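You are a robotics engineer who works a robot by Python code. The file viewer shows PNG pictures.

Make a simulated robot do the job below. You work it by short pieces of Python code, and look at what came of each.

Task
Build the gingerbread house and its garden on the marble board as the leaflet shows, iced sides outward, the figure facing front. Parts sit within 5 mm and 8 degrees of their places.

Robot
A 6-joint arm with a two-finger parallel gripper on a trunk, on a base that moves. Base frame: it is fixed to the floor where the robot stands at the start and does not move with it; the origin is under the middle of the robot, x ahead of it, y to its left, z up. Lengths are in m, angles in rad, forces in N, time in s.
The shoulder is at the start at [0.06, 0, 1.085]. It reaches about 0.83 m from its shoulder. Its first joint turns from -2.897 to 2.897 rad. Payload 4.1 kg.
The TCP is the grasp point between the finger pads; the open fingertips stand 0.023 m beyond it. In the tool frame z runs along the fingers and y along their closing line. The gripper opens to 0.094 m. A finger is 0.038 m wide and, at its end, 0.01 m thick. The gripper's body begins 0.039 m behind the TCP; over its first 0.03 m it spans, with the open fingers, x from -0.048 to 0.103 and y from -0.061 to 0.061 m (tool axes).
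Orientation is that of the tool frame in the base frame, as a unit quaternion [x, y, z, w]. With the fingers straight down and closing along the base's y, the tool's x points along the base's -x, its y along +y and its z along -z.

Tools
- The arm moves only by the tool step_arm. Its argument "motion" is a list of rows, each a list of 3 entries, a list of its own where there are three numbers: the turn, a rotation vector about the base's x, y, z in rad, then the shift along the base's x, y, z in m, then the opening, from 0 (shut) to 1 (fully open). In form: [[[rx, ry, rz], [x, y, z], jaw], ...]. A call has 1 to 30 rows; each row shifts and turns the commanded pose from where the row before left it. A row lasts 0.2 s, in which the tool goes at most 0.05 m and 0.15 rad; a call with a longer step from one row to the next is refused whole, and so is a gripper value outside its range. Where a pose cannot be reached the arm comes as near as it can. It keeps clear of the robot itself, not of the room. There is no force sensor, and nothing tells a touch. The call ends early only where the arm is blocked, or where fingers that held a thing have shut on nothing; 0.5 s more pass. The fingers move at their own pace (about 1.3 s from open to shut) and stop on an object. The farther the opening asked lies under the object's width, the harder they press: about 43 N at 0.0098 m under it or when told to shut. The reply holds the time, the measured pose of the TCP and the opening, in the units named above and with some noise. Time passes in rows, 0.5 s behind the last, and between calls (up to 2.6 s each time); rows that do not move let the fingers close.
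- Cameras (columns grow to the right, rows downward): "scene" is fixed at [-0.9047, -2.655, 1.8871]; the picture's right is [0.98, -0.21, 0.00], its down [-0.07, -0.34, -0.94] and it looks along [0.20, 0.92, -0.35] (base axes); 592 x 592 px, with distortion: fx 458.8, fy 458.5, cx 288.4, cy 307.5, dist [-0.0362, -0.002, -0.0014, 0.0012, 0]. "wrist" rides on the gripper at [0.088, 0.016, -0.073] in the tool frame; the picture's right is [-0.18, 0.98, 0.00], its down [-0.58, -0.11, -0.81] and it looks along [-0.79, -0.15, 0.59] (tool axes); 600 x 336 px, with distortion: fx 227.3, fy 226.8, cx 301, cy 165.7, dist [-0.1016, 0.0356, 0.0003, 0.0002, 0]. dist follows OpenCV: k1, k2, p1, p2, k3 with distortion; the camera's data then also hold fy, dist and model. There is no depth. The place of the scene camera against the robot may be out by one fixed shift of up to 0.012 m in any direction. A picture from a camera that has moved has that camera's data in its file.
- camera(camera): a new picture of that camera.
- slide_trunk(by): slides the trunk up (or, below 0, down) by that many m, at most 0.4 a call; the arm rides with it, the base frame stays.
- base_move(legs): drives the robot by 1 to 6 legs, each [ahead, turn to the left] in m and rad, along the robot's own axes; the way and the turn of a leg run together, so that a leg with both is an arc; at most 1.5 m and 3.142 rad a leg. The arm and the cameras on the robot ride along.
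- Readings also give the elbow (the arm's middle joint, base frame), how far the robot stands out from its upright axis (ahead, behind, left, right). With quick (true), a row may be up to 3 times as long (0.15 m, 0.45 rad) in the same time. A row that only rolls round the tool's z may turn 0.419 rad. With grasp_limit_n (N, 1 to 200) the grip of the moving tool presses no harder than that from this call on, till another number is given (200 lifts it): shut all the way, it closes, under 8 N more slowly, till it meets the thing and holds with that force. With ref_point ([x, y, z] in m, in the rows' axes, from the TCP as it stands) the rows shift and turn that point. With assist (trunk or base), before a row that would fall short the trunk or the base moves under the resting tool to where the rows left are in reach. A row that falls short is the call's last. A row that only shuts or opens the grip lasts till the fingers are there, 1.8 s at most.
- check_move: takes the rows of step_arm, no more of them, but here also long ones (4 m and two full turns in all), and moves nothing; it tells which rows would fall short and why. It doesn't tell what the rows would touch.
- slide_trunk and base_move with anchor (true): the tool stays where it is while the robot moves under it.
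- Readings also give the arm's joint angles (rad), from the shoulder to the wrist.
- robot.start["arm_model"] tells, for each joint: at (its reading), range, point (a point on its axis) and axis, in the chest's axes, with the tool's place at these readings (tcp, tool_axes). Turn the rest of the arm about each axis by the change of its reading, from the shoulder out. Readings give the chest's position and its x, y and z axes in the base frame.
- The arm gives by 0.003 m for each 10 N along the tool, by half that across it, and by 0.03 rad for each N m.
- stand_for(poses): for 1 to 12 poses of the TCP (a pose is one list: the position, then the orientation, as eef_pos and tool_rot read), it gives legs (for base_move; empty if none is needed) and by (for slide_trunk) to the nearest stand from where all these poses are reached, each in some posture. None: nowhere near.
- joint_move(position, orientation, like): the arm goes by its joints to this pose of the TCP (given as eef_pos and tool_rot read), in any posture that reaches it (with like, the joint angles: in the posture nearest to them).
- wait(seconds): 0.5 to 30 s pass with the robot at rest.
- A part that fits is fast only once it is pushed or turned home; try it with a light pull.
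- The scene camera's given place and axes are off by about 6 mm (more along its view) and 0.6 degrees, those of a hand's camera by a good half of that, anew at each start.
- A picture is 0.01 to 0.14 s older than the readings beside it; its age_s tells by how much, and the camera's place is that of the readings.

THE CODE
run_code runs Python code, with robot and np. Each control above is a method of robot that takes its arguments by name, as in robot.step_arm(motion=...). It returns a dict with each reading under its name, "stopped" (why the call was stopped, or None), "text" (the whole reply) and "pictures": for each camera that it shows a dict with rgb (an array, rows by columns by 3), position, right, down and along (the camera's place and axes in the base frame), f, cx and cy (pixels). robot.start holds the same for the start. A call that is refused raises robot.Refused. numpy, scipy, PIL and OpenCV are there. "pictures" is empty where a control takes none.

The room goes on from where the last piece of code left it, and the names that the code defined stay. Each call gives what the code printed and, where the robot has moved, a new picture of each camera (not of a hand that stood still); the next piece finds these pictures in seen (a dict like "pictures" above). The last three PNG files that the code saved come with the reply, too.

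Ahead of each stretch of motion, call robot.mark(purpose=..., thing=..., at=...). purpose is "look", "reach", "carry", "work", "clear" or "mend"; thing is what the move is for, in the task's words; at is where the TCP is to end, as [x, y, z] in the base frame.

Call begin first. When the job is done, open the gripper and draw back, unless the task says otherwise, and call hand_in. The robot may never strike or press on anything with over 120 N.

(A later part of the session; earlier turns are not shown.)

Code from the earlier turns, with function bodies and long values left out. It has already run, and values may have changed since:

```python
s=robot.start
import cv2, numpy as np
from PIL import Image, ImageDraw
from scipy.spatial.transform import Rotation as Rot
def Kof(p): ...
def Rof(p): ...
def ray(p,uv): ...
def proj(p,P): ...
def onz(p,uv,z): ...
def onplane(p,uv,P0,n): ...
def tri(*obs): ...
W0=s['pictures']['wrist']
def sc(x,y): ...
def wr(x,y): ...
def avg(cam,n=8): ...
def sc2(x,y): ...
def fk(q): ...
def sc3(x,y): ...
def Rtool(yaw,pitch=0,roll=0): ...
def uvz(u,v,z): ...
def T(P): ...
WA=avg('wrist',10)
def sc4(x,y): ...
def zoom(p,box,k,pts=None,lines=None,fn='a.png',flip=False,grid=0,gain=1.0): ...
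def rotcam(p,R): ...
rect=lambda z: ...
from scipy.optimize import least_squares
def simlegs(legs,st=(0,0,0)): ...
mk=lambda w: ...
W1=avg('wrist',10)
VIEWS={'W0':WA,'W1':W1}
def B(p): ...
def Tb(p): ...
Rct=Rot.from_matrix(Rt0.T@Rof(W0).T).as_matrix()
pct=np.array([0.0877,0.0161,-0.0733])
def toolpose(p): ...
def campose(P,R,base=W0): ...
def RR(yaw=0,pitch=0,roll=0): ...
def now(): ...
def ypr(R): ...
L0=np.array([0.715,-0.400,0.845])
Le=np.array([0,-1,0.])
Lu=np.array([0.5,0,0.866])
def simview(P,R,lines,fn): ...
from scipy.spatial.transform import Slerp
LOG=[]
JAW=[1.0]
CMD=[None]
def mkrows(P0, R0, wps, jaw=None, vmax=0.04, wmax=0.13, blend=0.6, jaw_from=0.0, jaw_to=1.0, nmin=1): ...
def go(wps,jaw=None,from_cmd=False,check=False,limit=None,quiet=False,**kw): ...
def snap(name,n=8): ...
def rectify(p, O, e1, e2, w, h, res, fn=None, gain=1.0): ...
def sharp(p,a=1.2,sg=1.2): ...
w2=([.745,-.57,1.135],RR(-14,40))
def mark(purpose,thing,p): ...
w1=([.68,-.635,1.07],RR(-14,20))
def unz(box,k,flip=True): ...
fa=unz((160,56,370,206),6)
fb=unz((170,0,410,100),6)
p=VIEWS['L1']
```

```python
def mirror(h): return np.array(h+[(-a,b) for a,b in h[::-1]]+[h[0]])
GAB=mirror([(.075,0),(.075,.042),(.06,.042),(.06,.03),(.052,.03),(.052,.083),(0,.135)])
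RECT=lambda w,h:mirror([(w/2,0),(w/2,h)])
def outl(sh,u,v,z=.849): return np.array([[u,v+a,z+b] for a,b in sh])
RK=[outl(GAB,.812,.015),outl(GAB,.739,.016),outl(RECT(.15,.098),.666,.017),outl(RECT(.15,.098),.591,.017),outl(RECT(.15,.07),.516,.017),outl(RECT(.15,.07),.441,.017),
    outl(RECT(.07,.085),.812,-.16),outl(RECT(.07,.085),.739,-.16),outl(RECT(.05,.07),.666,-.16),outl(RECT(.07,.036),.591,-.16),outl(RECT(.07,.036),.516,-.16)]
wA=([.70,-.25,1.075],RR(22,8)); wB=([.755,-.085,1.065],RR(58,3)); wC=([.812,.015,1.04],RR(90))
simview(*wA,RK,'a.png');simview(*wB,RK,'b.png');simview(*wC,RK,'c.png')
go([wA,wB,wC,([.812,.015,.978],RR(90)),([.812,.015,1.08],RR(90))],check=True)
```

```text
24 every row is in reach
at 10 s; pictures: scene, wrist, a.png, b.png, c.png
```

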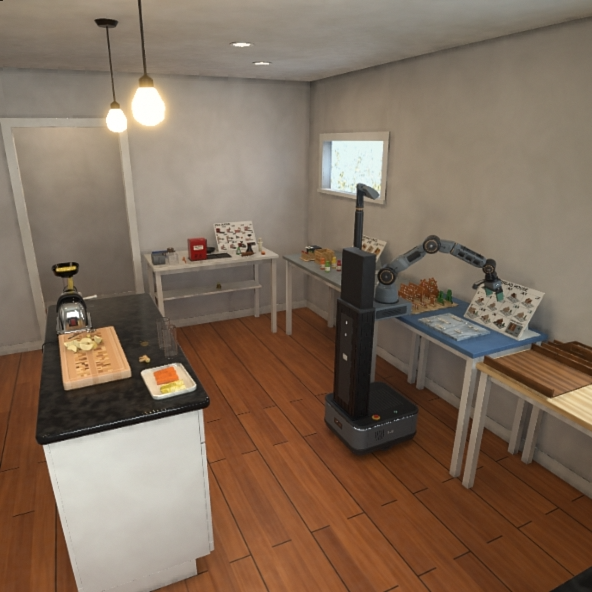

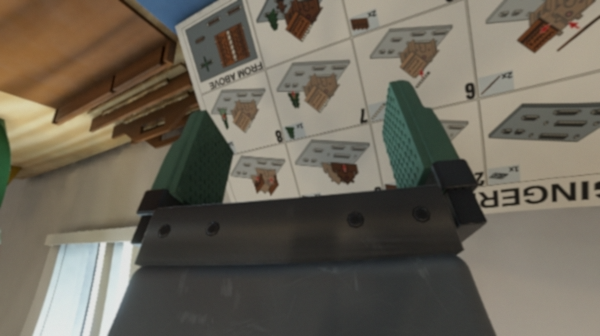

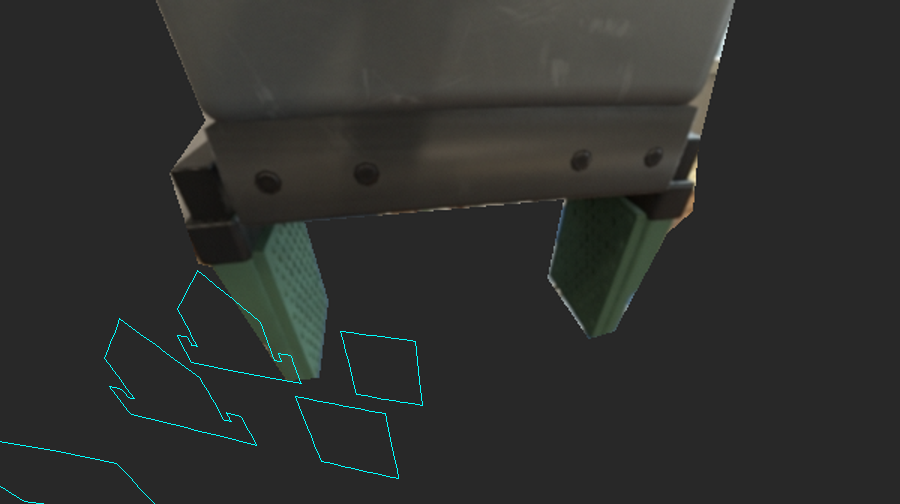

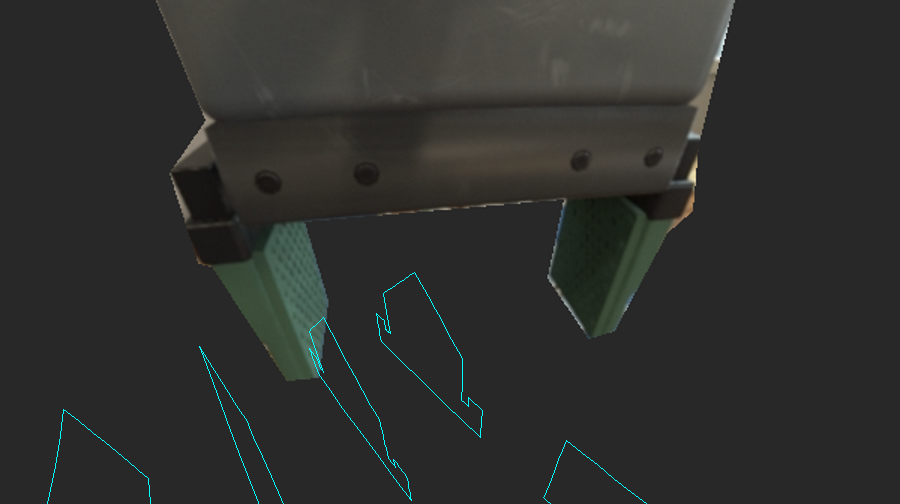

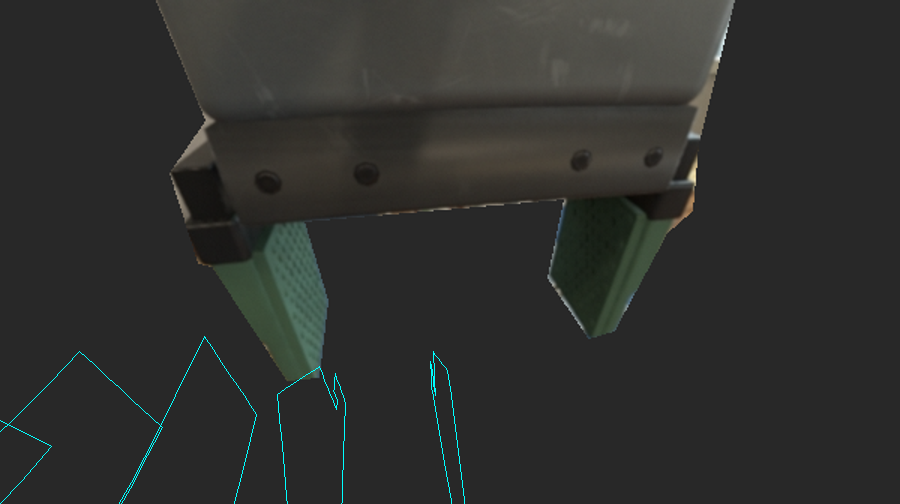

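```python
wA=([.715,-.21,1.06],RR(42,3)); wB=([.775,-.06,1.045],RR(70,0))
mark('reach','back gable',[.812,.015,.978])
go([wA]); snap('A'); go([wB]); snap('B')
zoom(sharp(VIEWS['A'],.7),(200,0,600,200),4,flip=True,fn='a.png')
zoom(sharp(VIEWS['B'],.7),(200,0,600,200),4,flip=True,fn='b.png')
```

```text
rows 12 t 12.7 tcp [ 0.7138 -0.209   1.0575] err mm [-1.2  1.  -2.5] ypr [42.04  3.04 -0.05] read [ 0.7142 -0.2094  1.0583] grip 0.0941 q [0.005, 0.485, 0.0, 1.682, 0.047, 0.934, -0.761] trunk [-0.565, 0.025]
rows 6 t 14.5 tcp [ 0.7754 -0.0615  1.0461] err mm [ 0.4 -1.5  1.1] ypr [69.97  0.05  0.23] read [ 0.7756 -0.061   1.0458] grip 0.0941 q [-0.269, 0.785, 0.0, 1.216, 0.003, 1.143, -0.946] trunk [-0.565, 0.025]
at 15 s; pictures: scene, wrist, a.png, b.png
```

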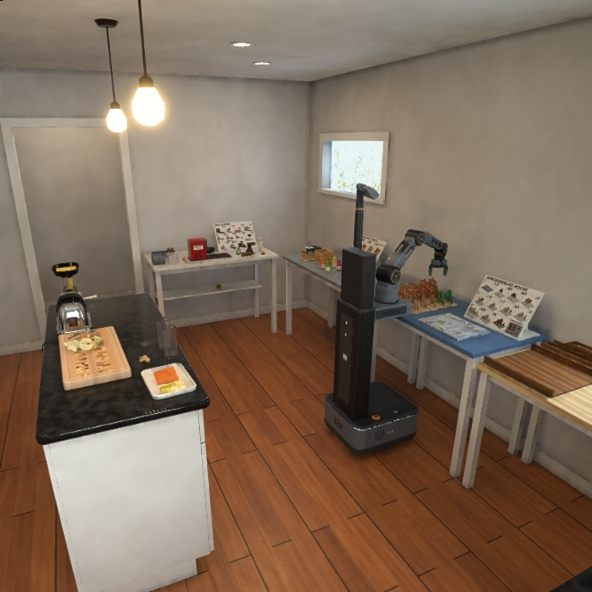

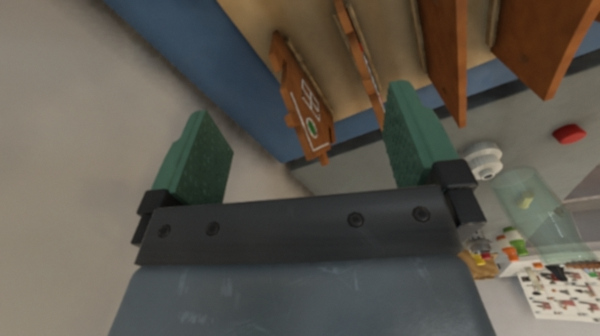

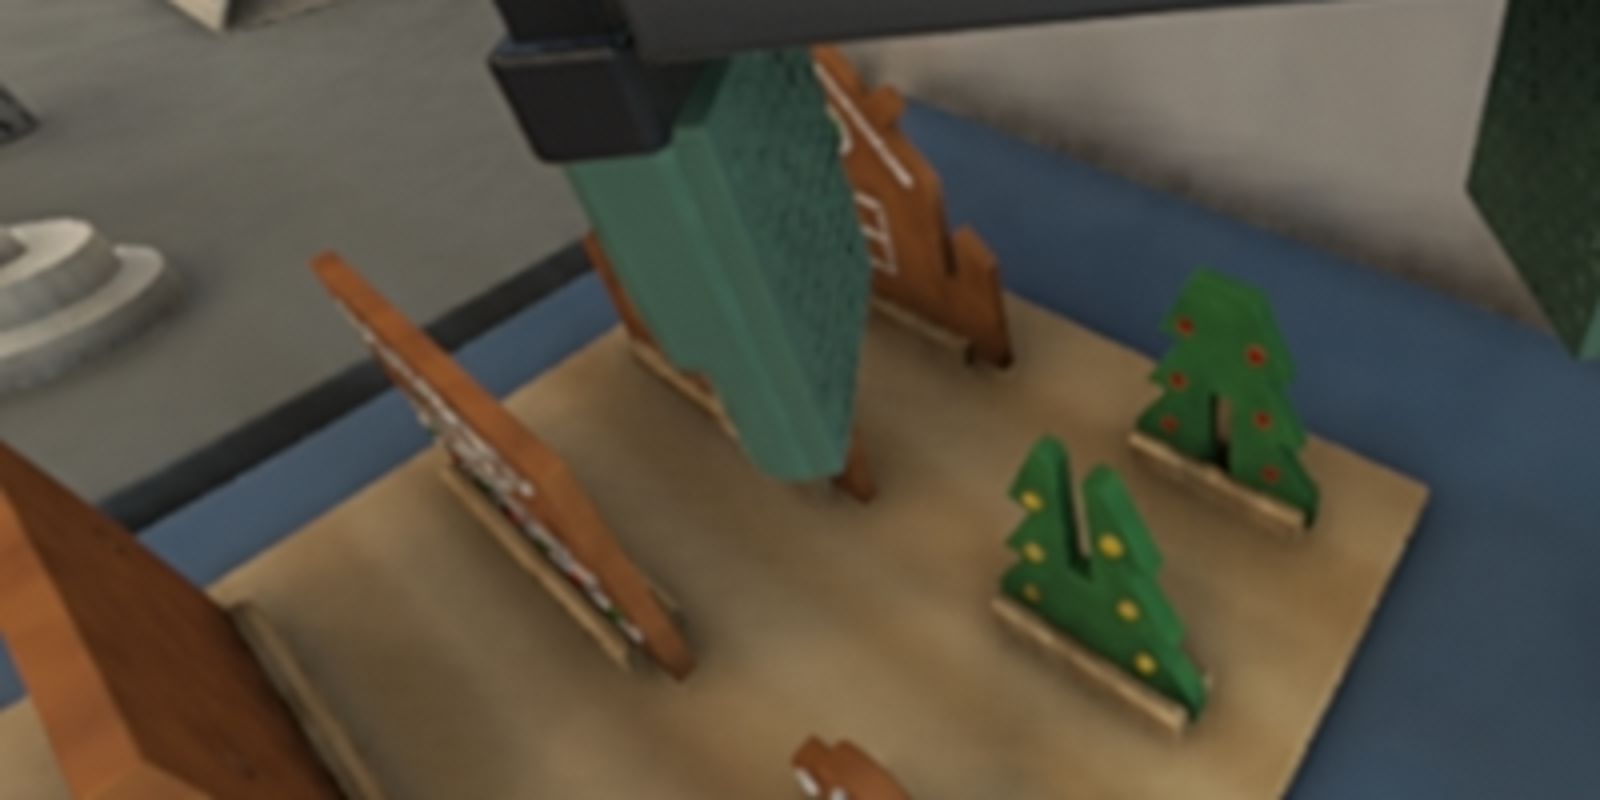

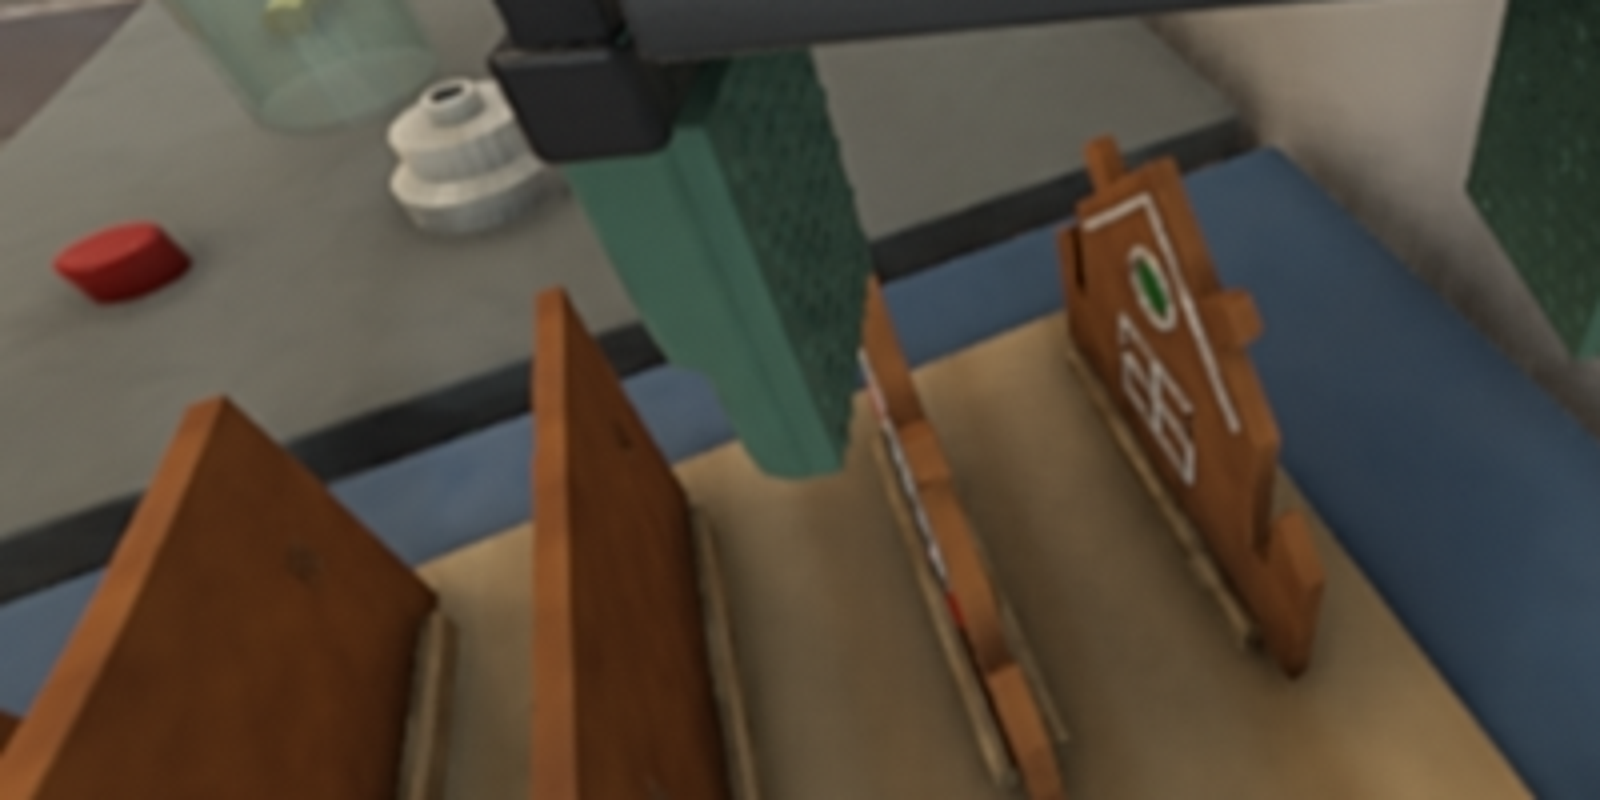

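```python
# dead reckoning: offset between the summed commands and the readings
Pw1,Rw1=toolpose(W1); Pc,Rc_=Pw1.copy(),Rw1; Pprev,Rprev=Pw1,Rw1; E=[];ER=[]; chain=[]
for rd,cp,(Pt,Rt) in LOG:
    Pc=Pc+Pt-Pprev; Rc_=Rt*Rprev.inv()*Rc_
    Pprev,Rprev=toolpose(cp); chain.append((Pc.copy(),Rc_))
    f,Rf,_=fk(rd['joint angles']); Ch=np.array(rd['chest axes']).T
    Pf=np.array(rd['chest position'])+Ch@f
    print('cam',Tb(Pprev-Pc)*1e3,'eef',Tb(rd['eef_pos']-Pc)*1e3,'fk',Tb(Ch@f+[.2104,-.1758,1.135]-Pc)*1e3,rd['chest position'],rd['chest axes'][0])
    print('   rot',np.degrees((Rprev*Rc_.inv()).as_rotvec()),np.degrees((Rot.from_quat(rd['tool_rot'])*Rc_.inv()).as_rotvec()),np.degrees((Rot.from_matrix(Ch@Rf)*Rc_.inv()).as_rotvec()))
def gridimg(img,res,x0,y0,sx=1,sy=-1,step=.01,fn=None,gain=1.0,polys=None):
    im=Image.fromarray(np.clip(img*gain,0,255).astype(np.uint8)); d=ImageDraw.Draw(im); Ht,Wd=img.shape[:2]
    xs=sorted([x0,x0+sx*Wd*res]); ys=sorted([y0,y0+sy*Ht*res])
    fx=lambda a:(a-x0)/res*sx-.5; fy=lambda b:(b-y0)/res*sy-.5
    A=np.arange(np.ceil(xs[0]/step),xs[1]/step)*step; Bb=np.arange(np.ceil(ys[0]/step),ys[1]/step)*step
    for a in A:
        d.text((fx(a)-8,2),'%d'%round(a*1e3),fill=(255,255,0))
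        for b in Bb: d.line((fx(a)-2,fy(b),fx(a)+2,fy(b)),fill=(0,255,255)); d.line((fx(a),fy(b)-2,fx(a),fy(b)+2),fill=(0,255,255))
    for b in Bb: d.text((2,fy(b)-5),'%d'%round(b*1e3),fill=(255,255,0))
    for pl in (polys or []): d.line([(fx(a),fy(b)) for a,b in pl],fill=(255,0,255))
    if fn: im.save(fn)
    return im
def face(p,u,v,z=.849,w=.18,h=.155,res=.0002,fn=None,polys=None,gain=1.4):
    img=rectify(sharp(p,.8),[u,v+w/2,z+h-.01],[0,-1,0],[0,0,-1],w,h,res)
    return gridimg(img,res,w/2,h-.01,-1,-1,fn=fn,gain=gain,polys=polys)
face(W1,.808,.015,fn='a.png'); face(VIEWS['B'],.808,.015,fn='b.png'); face(VIEWS['A'],.808,.015,fn='c.png')
fz=unz((200,0,600,200),4); fa=unz((370,0,600,221),5); fb=unz((420,0,600,160),7)
for n,a,b,c in [('candy',(432,155),(260,197),(1151,287)),('ice apex',(398,99),(178,122),(1146,199)),('ice r',(542,158),(452,208),(1235,427))]:
    X,e=tri((WA,fa(*a)),(W1,fb(*b)),(VIEWS['B'],fz(*c))); print(n,Tb(X),e)
```

```text
cam [-0.0637 -0.7246  2.3071] eef [-0.8021 -0.8815  1.6   ] fk [-3.1902 -1.1124  1.434 ] [0.2106, -0.1758, 1.1356] [0.9752, 0.2213, -0.0001]
   rot [-0.0172  0.2221 -0.151 ] [-0.0374  0.1904 -0.1525] [ 0.0281  0.1451 -0.122 ]
cam [-1.2402  0.3242 -0.2236] eef [-0.879  -0.1712  0.6071] fk [-3.3653  0.2799  0.7762] [0.2105, -0.1756, 1.1356] [0.9752, 0.2213, 0.0]
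   rot [-0.2152  0.0101 -0.1   ] [-0.1818 -0.0027  0.1294] [-0.0491 -0.0129  0.0038]
cam [-0.8487 -1.2224  0.8948] eef [-0.6399 -0.6469  0.5764] fk [-2.9027 -1.3285  0.4952] [0.2105, -0.1757, 1.1356] [0.9752, 0.2213, 0.0]
   rot [-0.113   0.1205 -0.1204] [-0.1849  0.0646 -0.0351] [-0.1344  0.0998 -0.1691]
candy [0.8072 0.0146 0.9438] [0.5, 0.6, 0.3]
ice apex [0.8068 0.0141 0.9745] [0.5, 1.0, 0.5]
ice r [ 0.8071 -0.028   0.9319] [0.3, 0.5, 0.6]
at 15 s; pictures: a.png, b.png, c.png
```

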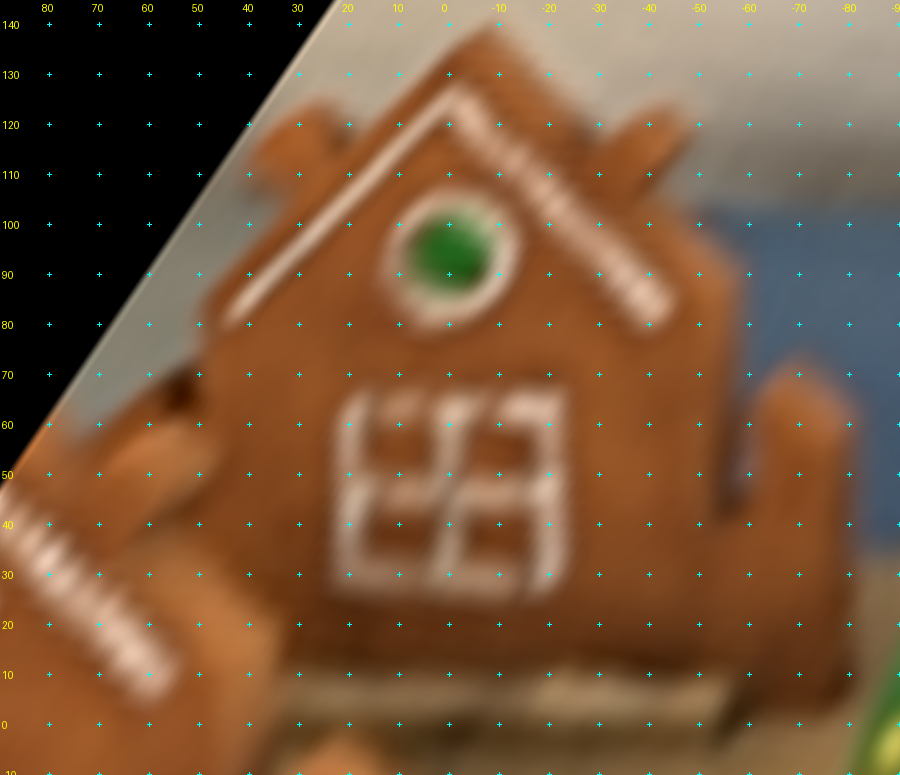

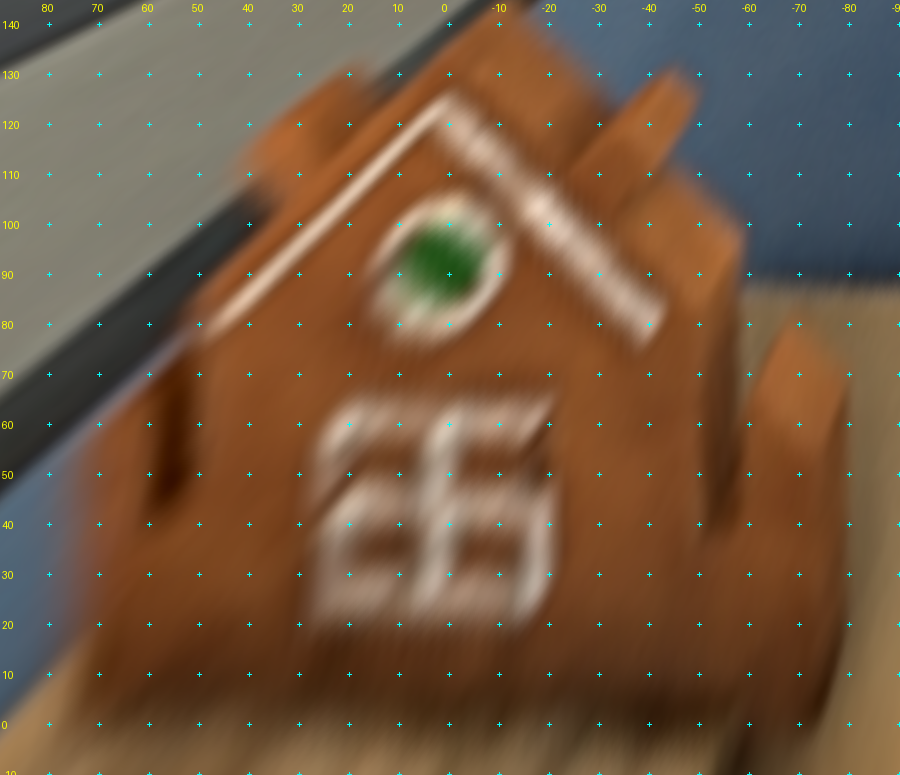

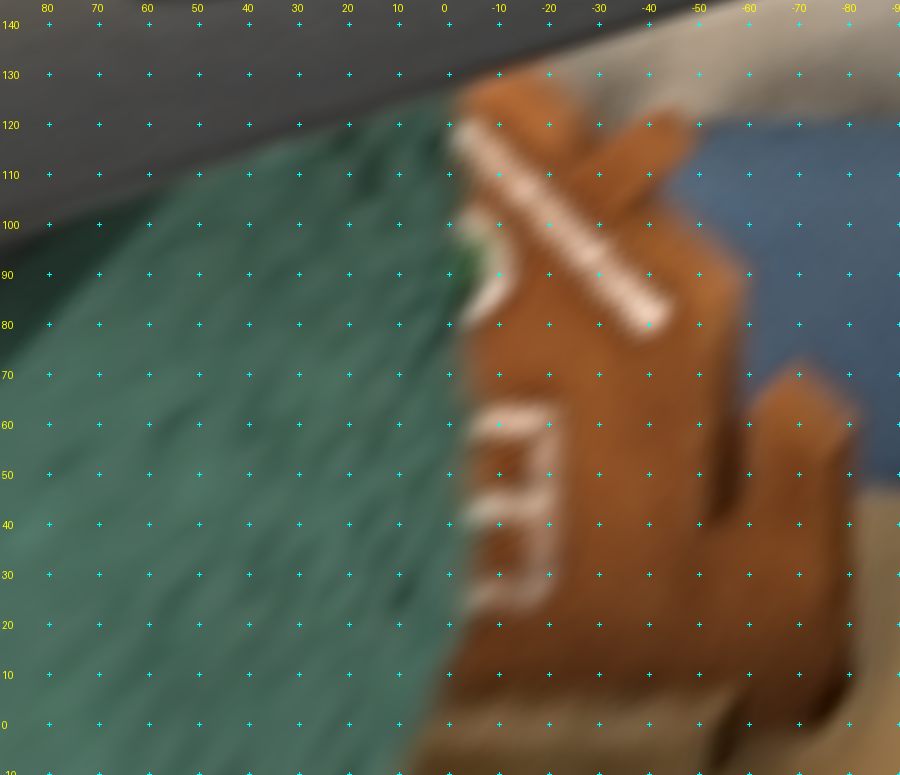

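```python
Pc,Rc_=chain[-1]
CMD[0]=(Pc+B([-.0008,-.0005,.0007]),Rot.from_rotvec(np.radians([-.13,.06,-.07]))*Rc_)
READ={'W0':s,'W1':dict(eef_pos=[0.588,-0.3536,1.1827],tool_rot=[-0.112,0.994,0,0]),'L1':LOG[0][0],'A':LOG[1][0],'B':LOG[2][0]}
def snap(name,n=8):
    VIEWS[name]=avg('wrist',n); READ[name]=LOG[-1][0]; READ[name]['cmd']=CMD[0]; return VIEWS[name]
def mv(wps,**kw): return go(wps,from_cmd=True,**kw)
mv([([.8112,.0145,1.022],RR(90))],jaw=.45); p=snap('C')
def toolbox(p,P,R,w):
    out=[]
    for sg in (1,-1):
        y=sg*w/2
        out.append(P+R.apply([[.019,y,-.03],[.019,y,.023],[-.019,y,.023],[-.019,y,-.03]]))
    return out
GAB=mirror([(.075,0),(.075,.055),(.064,.066),(.0595,.058),(.0595,.04),(.0505,.04),(.0505,.0835),(.0318,.1022),(.041,.1114),(.0412,.1172),(.034,.1184),(.0248,.1092),(0,.134)])
P,R=toolpose(p)
zoom(p,(180,0,480,220),4.5,lines=[B(outl(GAB,.8078,.0145)),B(outl(GAB,.8148,.0145))]+toolbox(p,P,R,LOG[-1][0]['grip_width']),flip=True,fn='a.png',gain=1.3)
zoom(sharp(p,.7),(180,0,480,220),4.5,flip=True,fn='b.png',gain=1.3)
```

```text
rows 4 t 15.8 tcp [0.8123 0.0136 1.0233] err mm [ 1.1 -0.9  1.3] ypr [89.93 -0.23  0.14] read [0.8108 0.0126 1.0231] grip 0.0428 q [-0.37, 1.075, 0.0, 0.759, -0.002, 1.311, -1.192] trunk [-0.565, 0.025]
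at 16 s; pictures: scene, wrist, a.png, b.png
```

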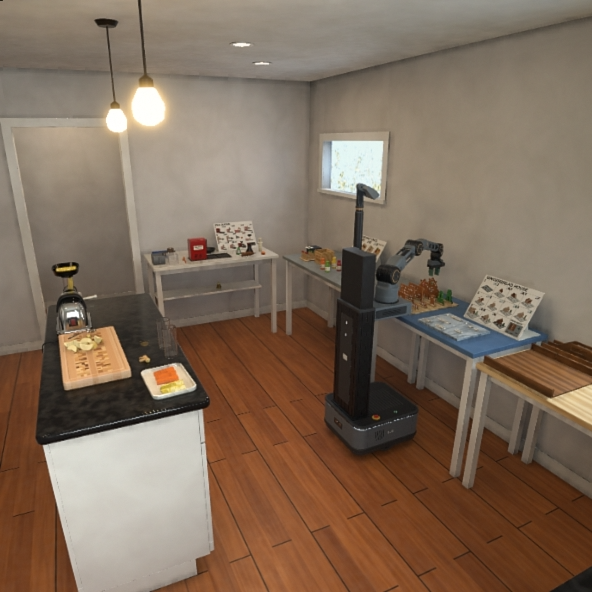

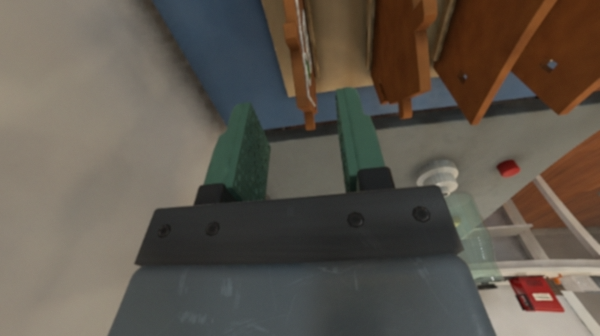

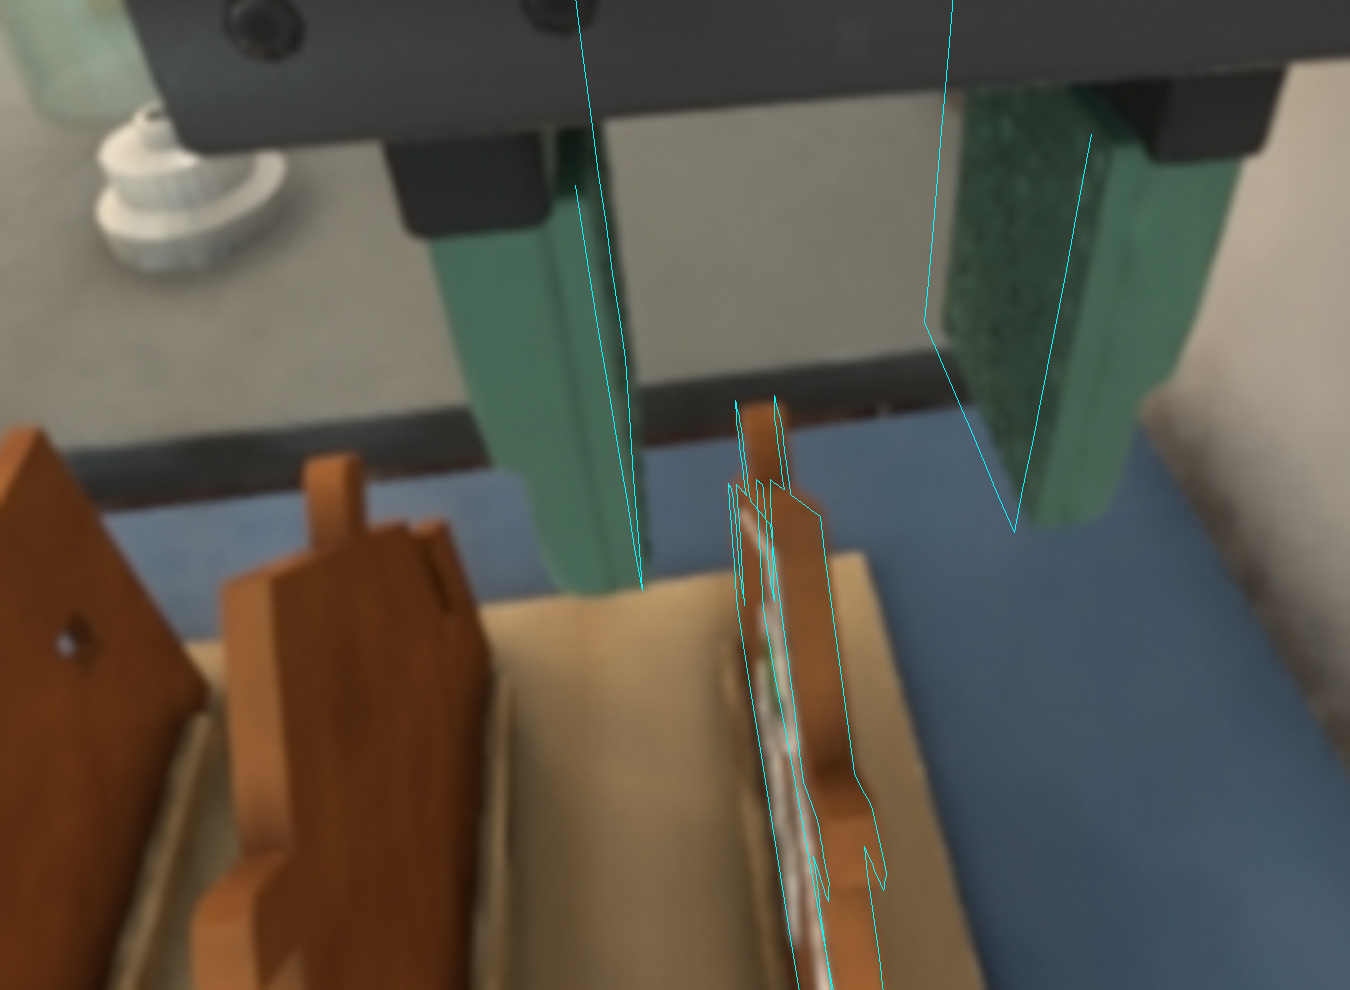

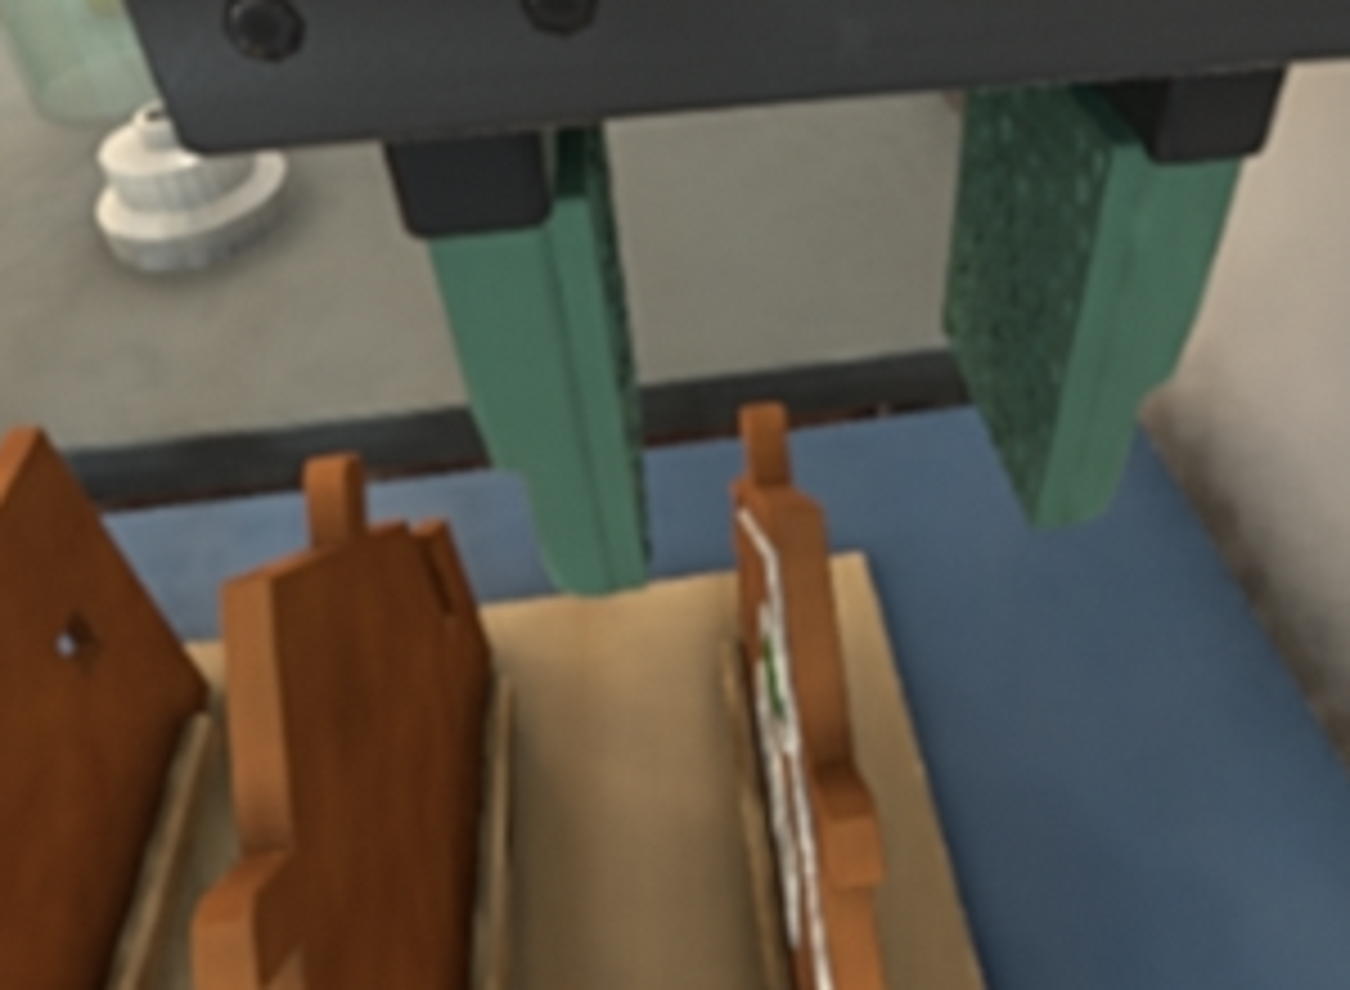

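```python
G=dict(W1); G['rgb']=np.mean([VIEWS[k]['rgb'] for k in ('W0','W1','L1','A','B')],0)
zoom(sharp(G,.8),(120,180,300,280),7,fn='a.png',gain=2.5)
zoom(sharp(G,.8),(320,170,500,270),7,fn='b.png',gain=2.5)
zoom(sharp(G,.8),(140,70,480,215),4.5,fn='c.png',gain=2)
```

```text
at 16 s; pictures: a.png, b.png, c.png
```

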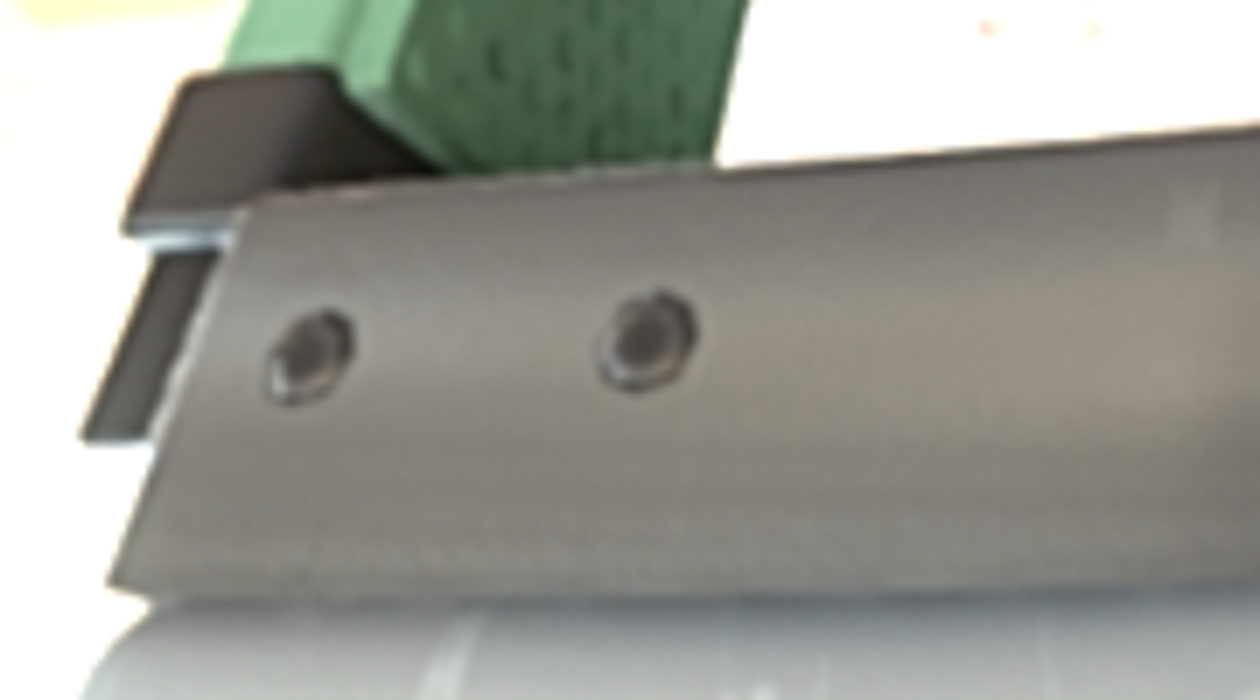

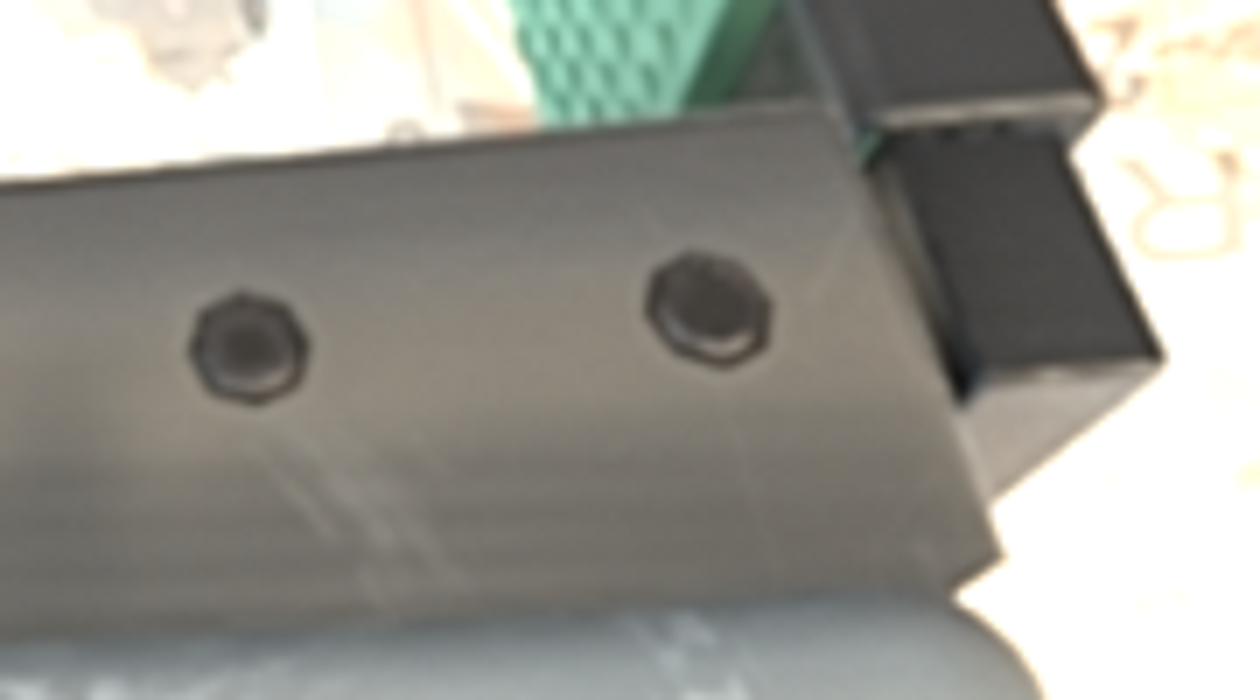

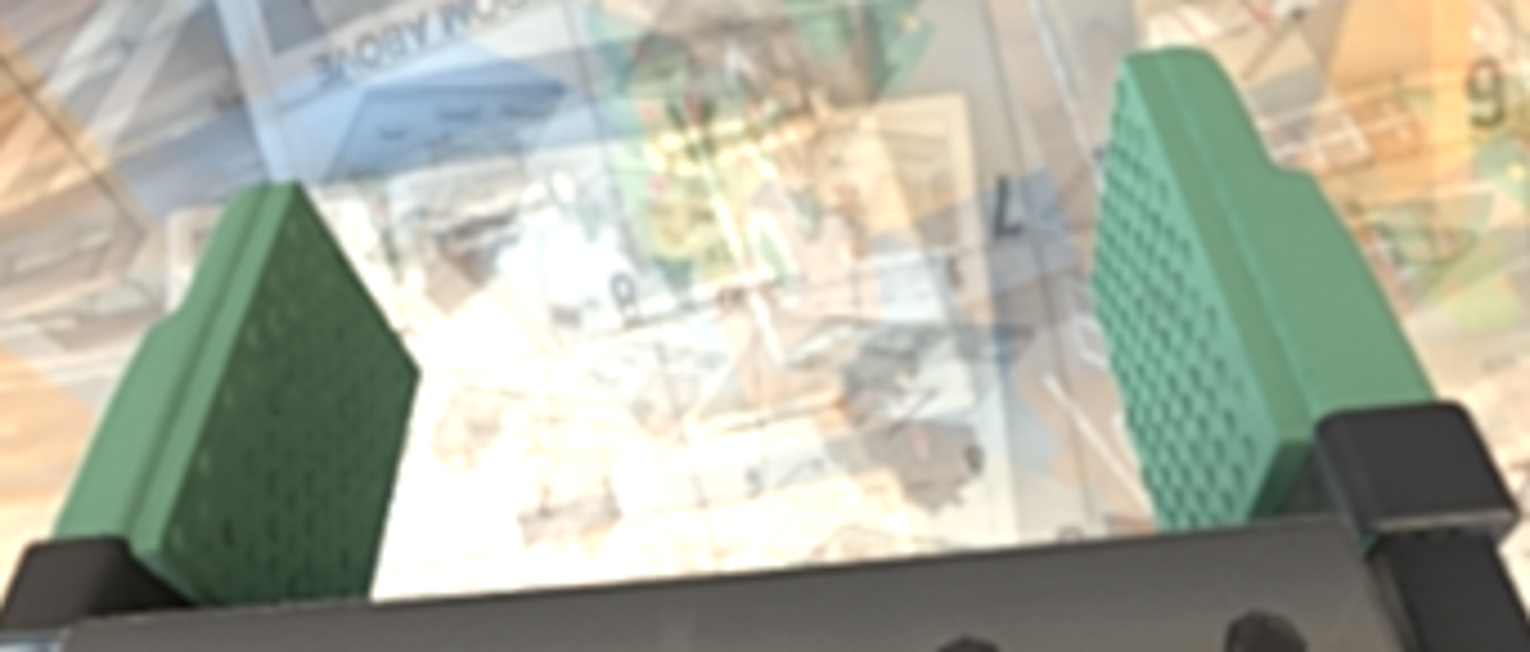

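```python
ua=unz((120,180,300,280),7,False); ub=unz((320,170,500,270),7,False); uc=unz((140,70,480,215),4.5,False); ud=unz((180,0,480,220),4.5)
# gripper pairs: (pixel at -y, pixel at +y, index of x, y spec, index of z, sigma)
g0=np.array([.03,.04,.022,-.05, .03,.046,-.062, .02,.061,-.055, .0185,.0228,-.028,0.0])
def gpts(g):
    w1=.0941/2+g[13]; w2=.0426/2+g[13]
    return [(g[0],g[1],g[3]),(g[0],g[2],g[3]),(g[4],g[5],g[6]),(g[7],g[8],g[9]),(g[10],w1,g[11]),(-g[10],w1,g[11]),(g[10],w1,g[12]),(g[10],w2,g[11]),(-g[10],w2,g[11]),(g[10],w2,g[12])]
gobs=[(ua(310,357),ub(709,309),.2,.2),(ua(647,341),ub(250,349),.2,.2),(ua(107,585),ub(1001,556),.5,.5),(ua(79,440),ub(1166,359),.5,.5),(uc(297,183),uc(1124,56),.6,.6),(uc(420,373),uc(1089,290),.6,2),(uc(160,558),uc(1280,440),.8,.8),
      (ud(1037,528),ud(646,587),.6,.8),(ud(945,328),ud(630,370),.7,30),(ud(1112,147),ud(585,195),.8,.8)]
def prior(name):
    Pc,Rc=toolpose(VIEWS[name]); rd=READ[name]
    Ps=[Pc,np.array(rd['eef_pos'])]; w=[1,1.3]; Rs=[Rc,Rot.from_quat(rd['tool_rot'])]
    return np.average(Ps,0,w),Rot.concatenate(Rs).mean()
MOUNT=np.zeros(6); DV={}
def mkcam(P,R,m,base):
    q=dict(base); M=R.as_matrix()@Rot.from_rotvec(m[3:]).as_matrix()@Rct; q['position']=P+R.apply(pct+m[:3]); q['right'],q['down'],q['along']=M.T; return q
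def vpose(name,d=None):
    P,R=prior(name); d=DV.get(name,np.zeros(6)) if d is None else d
    return P+d[:3],Rot.from_rotvec(d[3:])*R
def cam(name): return mkcam(*vpose(name),MOUNT,VIEWS[name])
def gmask(name):
    w=READ[name].get('grip_width',.094)/2; m=np.zeros((336,600),np.uint8); q=mkcam(np.zeros(3),Rot.identity(),MOUNT,W0)
    cv2.fillPoly(m,[np.array([(108,335),(134,262),(152,207),(440,184),(465,255),(497,335)])],1)
    for sg in(1,-1):
        pts=[[x,sg*(w+y),z] for x in(-.02,.02) for y,z in ((0,.024),(.009,.024),(.015,.005),(.017,-.055),(0,-.055))]
        cv2.fillPoly(m,[cv2.convexHull(proj(q,pts).astype(np.int32))],1)
    for pts in READ[name].get('held',[]):
        uv=proj(q,pts); uv=uv[~np.isnan(uv[:,0])]; cv2.fillPoly(m,[cv2.convexHull(np.clip(uv,-3000,3000).astype(np.int32))],1)
    m=cv2.dilate(m,np.ones((5,5),np.uint8)); m[:2]=1;m[-2:]=1;m[:,:2]=1;m[:,-2:]=1
    return m
def patch(c,m,X,e1,e2,h,res):
    n=int(round(h/res)); a,b=np.meshgrid(np.arange(-n,n+1)*res,np.arange(-n,n+1)*res)
    Q=X+a[...,None]*e1+b[...,None]*e2; uv=np.nan_to_num(proj(c,B(Q.reshape(-1,3))),nan=-10).reshape(*a.shape,2).astype(np.float32)
    img=cv2.remap(c['rgb'].astype(np.float32),uv[...,0],uv[...,1],cv2.INTER_CUBIC)
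    bad=cv2.remap(m,uv[...,0],uv[...,1],cv2.INTER_NEAREST,borderValue=1)
    J=np.array([uv[n,n+1]-uv[n,n-1],uv[n+1,n]-uv[n-1,n]]).T/2
    return img,bad,J
def blurJ(img,J,sg=1.0):
    C=np.linalg.inv(J.T@J)*sg*sg+np.eye(2)*.3; r=int(min(25,np.ceil(2.5*np.sqrt(np.linalg.eigvalsh(C).max())))); a,b=np.meshgrid(np.arange(-r,r+1),np.arange(-r,r+1)); Ci=np.linalg.inv(C)
    k=np.exp(-.5*(Ci[0,0]*a*a+2*Ci[0,1]*a*b+Ci[1,1]*b*b)); return cv2.filter2D(img,-1,(k/k.sum()).astype(np.float32))
def match(X,e1,e2,names,h=.012,sr=.004,res=.0004,thr=.85):
    X=np.array(X,float);e1=np.array(e1,float);e2=np.array(e2,float); k=int(round(sr/res)); L=[]
    for nme in names:
        c=cam(nme); img,bad,J=patch(c,MASKS[nme],X,e1,e2,h+sr,res)
        if bad[k//2:-(k//2),k//2:-(k//2)].any() or abs(np.linalg.det(J))<1e-4: continue
        L.append((nme,c,img,J))
    if len(L)<2: return []
    L.sort(key=lambda l:-np.linalg.svd(l[3])[1][1]); ref=L[0]; out=[(ref[0],proj(ref[1],B(X))[0])]
    for nme,c,img,J in L[1:]:
        t=blurJ(ref[2],J)[k:-k,k:-k]; sres=cv2.matchTemplate(blurJ(img,ref[3]),t,cv2.TM_CCOEFF_NORMED)
        _,mx,_,(i,j)=cv2.minMaxLoc(sres)
        if mx<thr or min(i,j)<1 or max(i,j)>=2*k: continue
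        w=sres[j-1:j+2,i-1:i+2].astype(float); g=np.array([w[1,2]-w[1,0],w[2,1]-w[0,1]])/2; hx=(w[2,2]+w[0,0]-w[0,2]-w[2,0])/4
        H=np.array([[w[1,2]+w[1,0]-2*w[1,1],hx],[hx,w[2,1]+w[0,1]-2*w[1,1]]]); ev=np.linalg.eigvalsh(-H)
        if ev[0]<0.12*ev[1]: continue
        d=np.array([i-k,j-k])-np.linalg.solve(H,g)
        out.append((nme,proj(c,B(X+res*(d[0]*e1+d[1]*e2)))[0]))
    return out if len(out)>1 else []
TR={}
def BA(verbose=True):
    global MOUNT,g0
    tr=[(k,t) for k,t in TR.items() if len(t)>1]; names=sorted({n for k,t in tr for n,_ in t}); pri={n:prior(n) for n in names}
    X0=np.array([tri(*[(cam(n),uv) for n,uv in t])[0] for k,t in tr]).reshape(-1,3)
    idx={n:[i for i,(k,t) in enumerate(tr) for m,_ in t if m==n] for n in names}; ob={n:np.array([uv for k,t in tr for m,uv in t if m==n]) for n in names}
    ng=len(g0); nv=len(names); flat=[i for i,(k,t) in enumerate(tr) if k.startswith('bd')]
    def res(x):
        m=x[:6]; g=x[6:6+ng]; dv=x[6+ng:6+ng+6*nv].reshape(-1,6); X=x[6+ng+6*nv:].reshape(-1,3)
        r=[m[:3]/.002,m[3:]/.004,[(g[10]-.0187)/.0005,(g[11]-.0228)/.0005,g[13]/.0003,(g[0]-.03)/.02,(g[4]-.03)/.02,(g[8]-.061)/.001]]
        q=mkcam(np.zeros(3),Rot.identity(),m,W0); gp=np.array(gpts(g))
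        r.append(((proj(q,gp*[1,-1,1])-[o[0] for o in gobs])/np.array([o[2] for o in gobs])[:,None]).ravel())
        r.append(((proj(q,gp)-[o[1] for o in gobs])/np.array([o[3] for o in gobs])[:,None]).ravel())
        if flat: r.append((X[flat,2]-X[flat,2].mean())/.0003)
        for n,d in zip(names,dv):
            P,R=pri[n]; r+= [d[:3]/(.001 if n=='W0' else .00045),d[3:]/.0012]
            e=(proj(mkcam(P+d[:3],Rot.from_rotvec(d[3:])*R,m,W0),X[idx[n]])-ob[n])/.3
            a=np.sum(e*e,1,keepdims=True)/4+1e-9; r.append((e*np.sqrt(np.log1p(a)/a)).ravel())
        return np.concatenate(r)
    x0=np.r_[MOUNT,g0,np.ravel([DV.get(n,np.zeros(6)) for n in names]),X0.ravel()]
    so=least_squares(res,x0,x_scale=.001,max_nfev=25); x=so.x
    MOUNT=x[:6].copy(); g0=x[6:6+ng].copy()
    for n,d in zip(names,x[6+ng:6+ng+6*nv].reshape(-1,6)): DV[n]=d
    X=x[6+ng+6*nv:].reshape(-1,3); sd=np.sqrt(np.diag(np.linalg.pinv(so.jac.T@so.jac)))
    print('mount mm',MOUNT[:3]*1e3,'+-',sd[:3]*1e3,'deg',np.degrees(MOUNT[3:]),'+-',np.degrees(sd[3:6]),'chi',2*so.cost,len(so.fun)-len(x))
    if verbose:
        print('g',g0,'\ngres',np.round(so.fun[12:52],1))
        for n in names: print(n,len(idx[n]),np.round(DV[n][:3]*1e3,2),np.round(np.degrees(DV[n][3:]),2),'rms %.2f'%np.sqrt(np.mean((proj(cam(n),X[idx[n]])-ob[n])**2)))
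    return {k:Tb(X[i]) for i,(k,t) in enumerate(tr)}
XS=BA()
MASKS={n:gmask(n) for n in VIEWS}
eu,ev,ez=np.eye(3)
for a in np.arange(.03,.41,.035):
    for b in np.arange(.03,.28,.035):
        t=match(L0+Le*a+Lu*b,Le,Lu,['W0','W1','L1'],h=.02,sr=.01,res=.0006)
        if t: TR['lf%.3f_%.3f'%(a,b)]=t
feats={'g2candy':(.8075,.0146,.9435),'g2apex':(.8075,.0145,.972),'g2icer':(.8075,-.027,.932),'g2win':(.8075,.0146,.894),'g1candy':(.733,.016,.9435),'g1icer':(.733,-.026,.932),'r2green':(.66,-.0435,.875)}
for k,X in feats.items():
    t=match(X,ev,ez,['W0','W1','A','B'],h=.012,sr=.008,thr=.75); print(k,[n for n,_ in t])
    if t: TR[k]=t
for k,b,c in [('y1',(760,373),(1031,499)),('y2',(857,362),(1111,546)),('y3',(799,437),(1033,552)),('y4',(916,425),(1127,609)),('y5',(826,490),(1031,593)),('y6',(967,474),(1145,662)),('r1',(878,184),(1185,325)),('r2',(960,176),(1256,356)),('r3',(905,247),(1177,380)),('r4',(1008,237),(1262,419)),('r6',(1052,290),(1271,473))]:
    TR[k]=[('W1',fb(*b)),('A',fz(*c))]
TR['rackfar']=[('B',fz(1100,290)),('C',ud(863,552))][1:]
TR['r2far']=[('A',fz(334,252)),('B',fz(565,288)),('C',ud(38,428))]
XS=BA()
for k in XS:
    if not k.startswith('lf'): print(k,XS[k])
```

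```text
mount mm [-1.0422  1.4963  1.0968] +- [0.5616 0.2819 0.7689] deg [ 0.1894 -0.1346 -0.1176] +- [0.0618 0.2004 0.1271] chi 25.862281398012698 32
g [ 0.0258  0.0393  0.0216 -0.0475  0.0249  0.047  -0.0574  0.0176  0.06   -0.0482  0.0182  0.0227 -0.0281  0.0007] 
gres [-0.3  0.5  0.3  0.7 -0.  -0.4  0.3 -0.1 -0.4 -0.5 -0.2 -0.7 -1.1 -1.5  1.9  0.5  1.1  1.2 -0.4  0.4 -0.2 -0.2  0.2 -0.8  0.   0.3  0.3 -0.  -0.2 -0.2  0.3
 -0.  -0.3  1.1 -0.3  0.3  0.   0.1 -0.7 -0.3]
g2candy ['W0', 'W1', 'B']
g2apex ['W0', 'W1']
g2icer ['B', 'A', 'W1']
g2win []
g1candy []
g1icer ['W0', 'W1']
r2green ['W0', 'W1']
mount mm [-0.5885  1.5037  0.7215] +- [0.4424 0.2178 0.6934] deg [ 0.1929 -0.1752 -0.1527] +- [0.0451 0.1236 0.0776] chi 42.06703691199809 59
g [ 0.026   0.0394  0.0217 -0.0478  0.0251  0.0472 -0.0578  0.0178  0.0602 -0.0486  0.0183  0.0227 -0.0284  0.0008] 
gres [-0.4  0.3  0.4  0.6 -0.  -0.5  0.2 -0.2 -0.2 -0.6  0.1 -0.7 -0.9 -1.6  1.8  0.4  1.   1.3 -0.5  0.4 -0.3 -0.   0.2 -0.7  0.   0.4  0.2  0.1 -0.3 -0.2  0.2
  0.1 -0.5  1.2 -0.1  0.3  0.   0.1 -0.5 -0.2]
A 13 [0.06 0.28 0.49] [ 0.05 -0.   -0.01] rms 0.09
B 3 [-0.25 -0.4  -0.08] [-0.02  0.    0.04] rms 0.14
C 1 [ 0.32  0.16 -0.21] [ 0.   -0.02 -0.02] rms 0.11
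L1 4 [-0.19  0.08 -0.31] [-0.01  0.02  0.01] rms 0.04
W0 4 [ 0.   -0.52 -0.41] [-0.02  0.01 -0.02] rms 0.14
W1 20 [ 0.07 -0.01  0.19] [-0.01 -0.02  0.  ] rms 0.09
g2candy [0.8055 0.0135 0.9437]
g2apex [0.8078 0.0146 0.972 ]
g2icer [ 0.8056 -0.0297  0.9359]
g1icer [ 0.7302 -0.0274  0.9336]
r2green [ 0.6594 -0.044   0.8746]
y1 [ 0.7316 -0.1463  0.924 ]
y2 [ 0.7317 -0.1715  0.9239]
y3 [ 0.7322 -0.1425  0.8957]
y4 [ 0.7331 -0.1735  0.894 ]
y5 [ 0.7313 -0.1391  0.8725]
y6 [ 0.7328 -0.1783  0.8709]
r1 [ 0.8053 -0.1467  0.924 ]
r2 [ 0.8054 -0.1716  0.9239]
r3 [ 0.8054 -0.1431  0.8968]
r4 [ 0.8073 -0.1738  0.8946]
r6 [ 0.808  -0.1779  0.8687]
r2far [0.666  0.0892 0.9481]
at 16 s; pictures: none, as the robot has not moved
```

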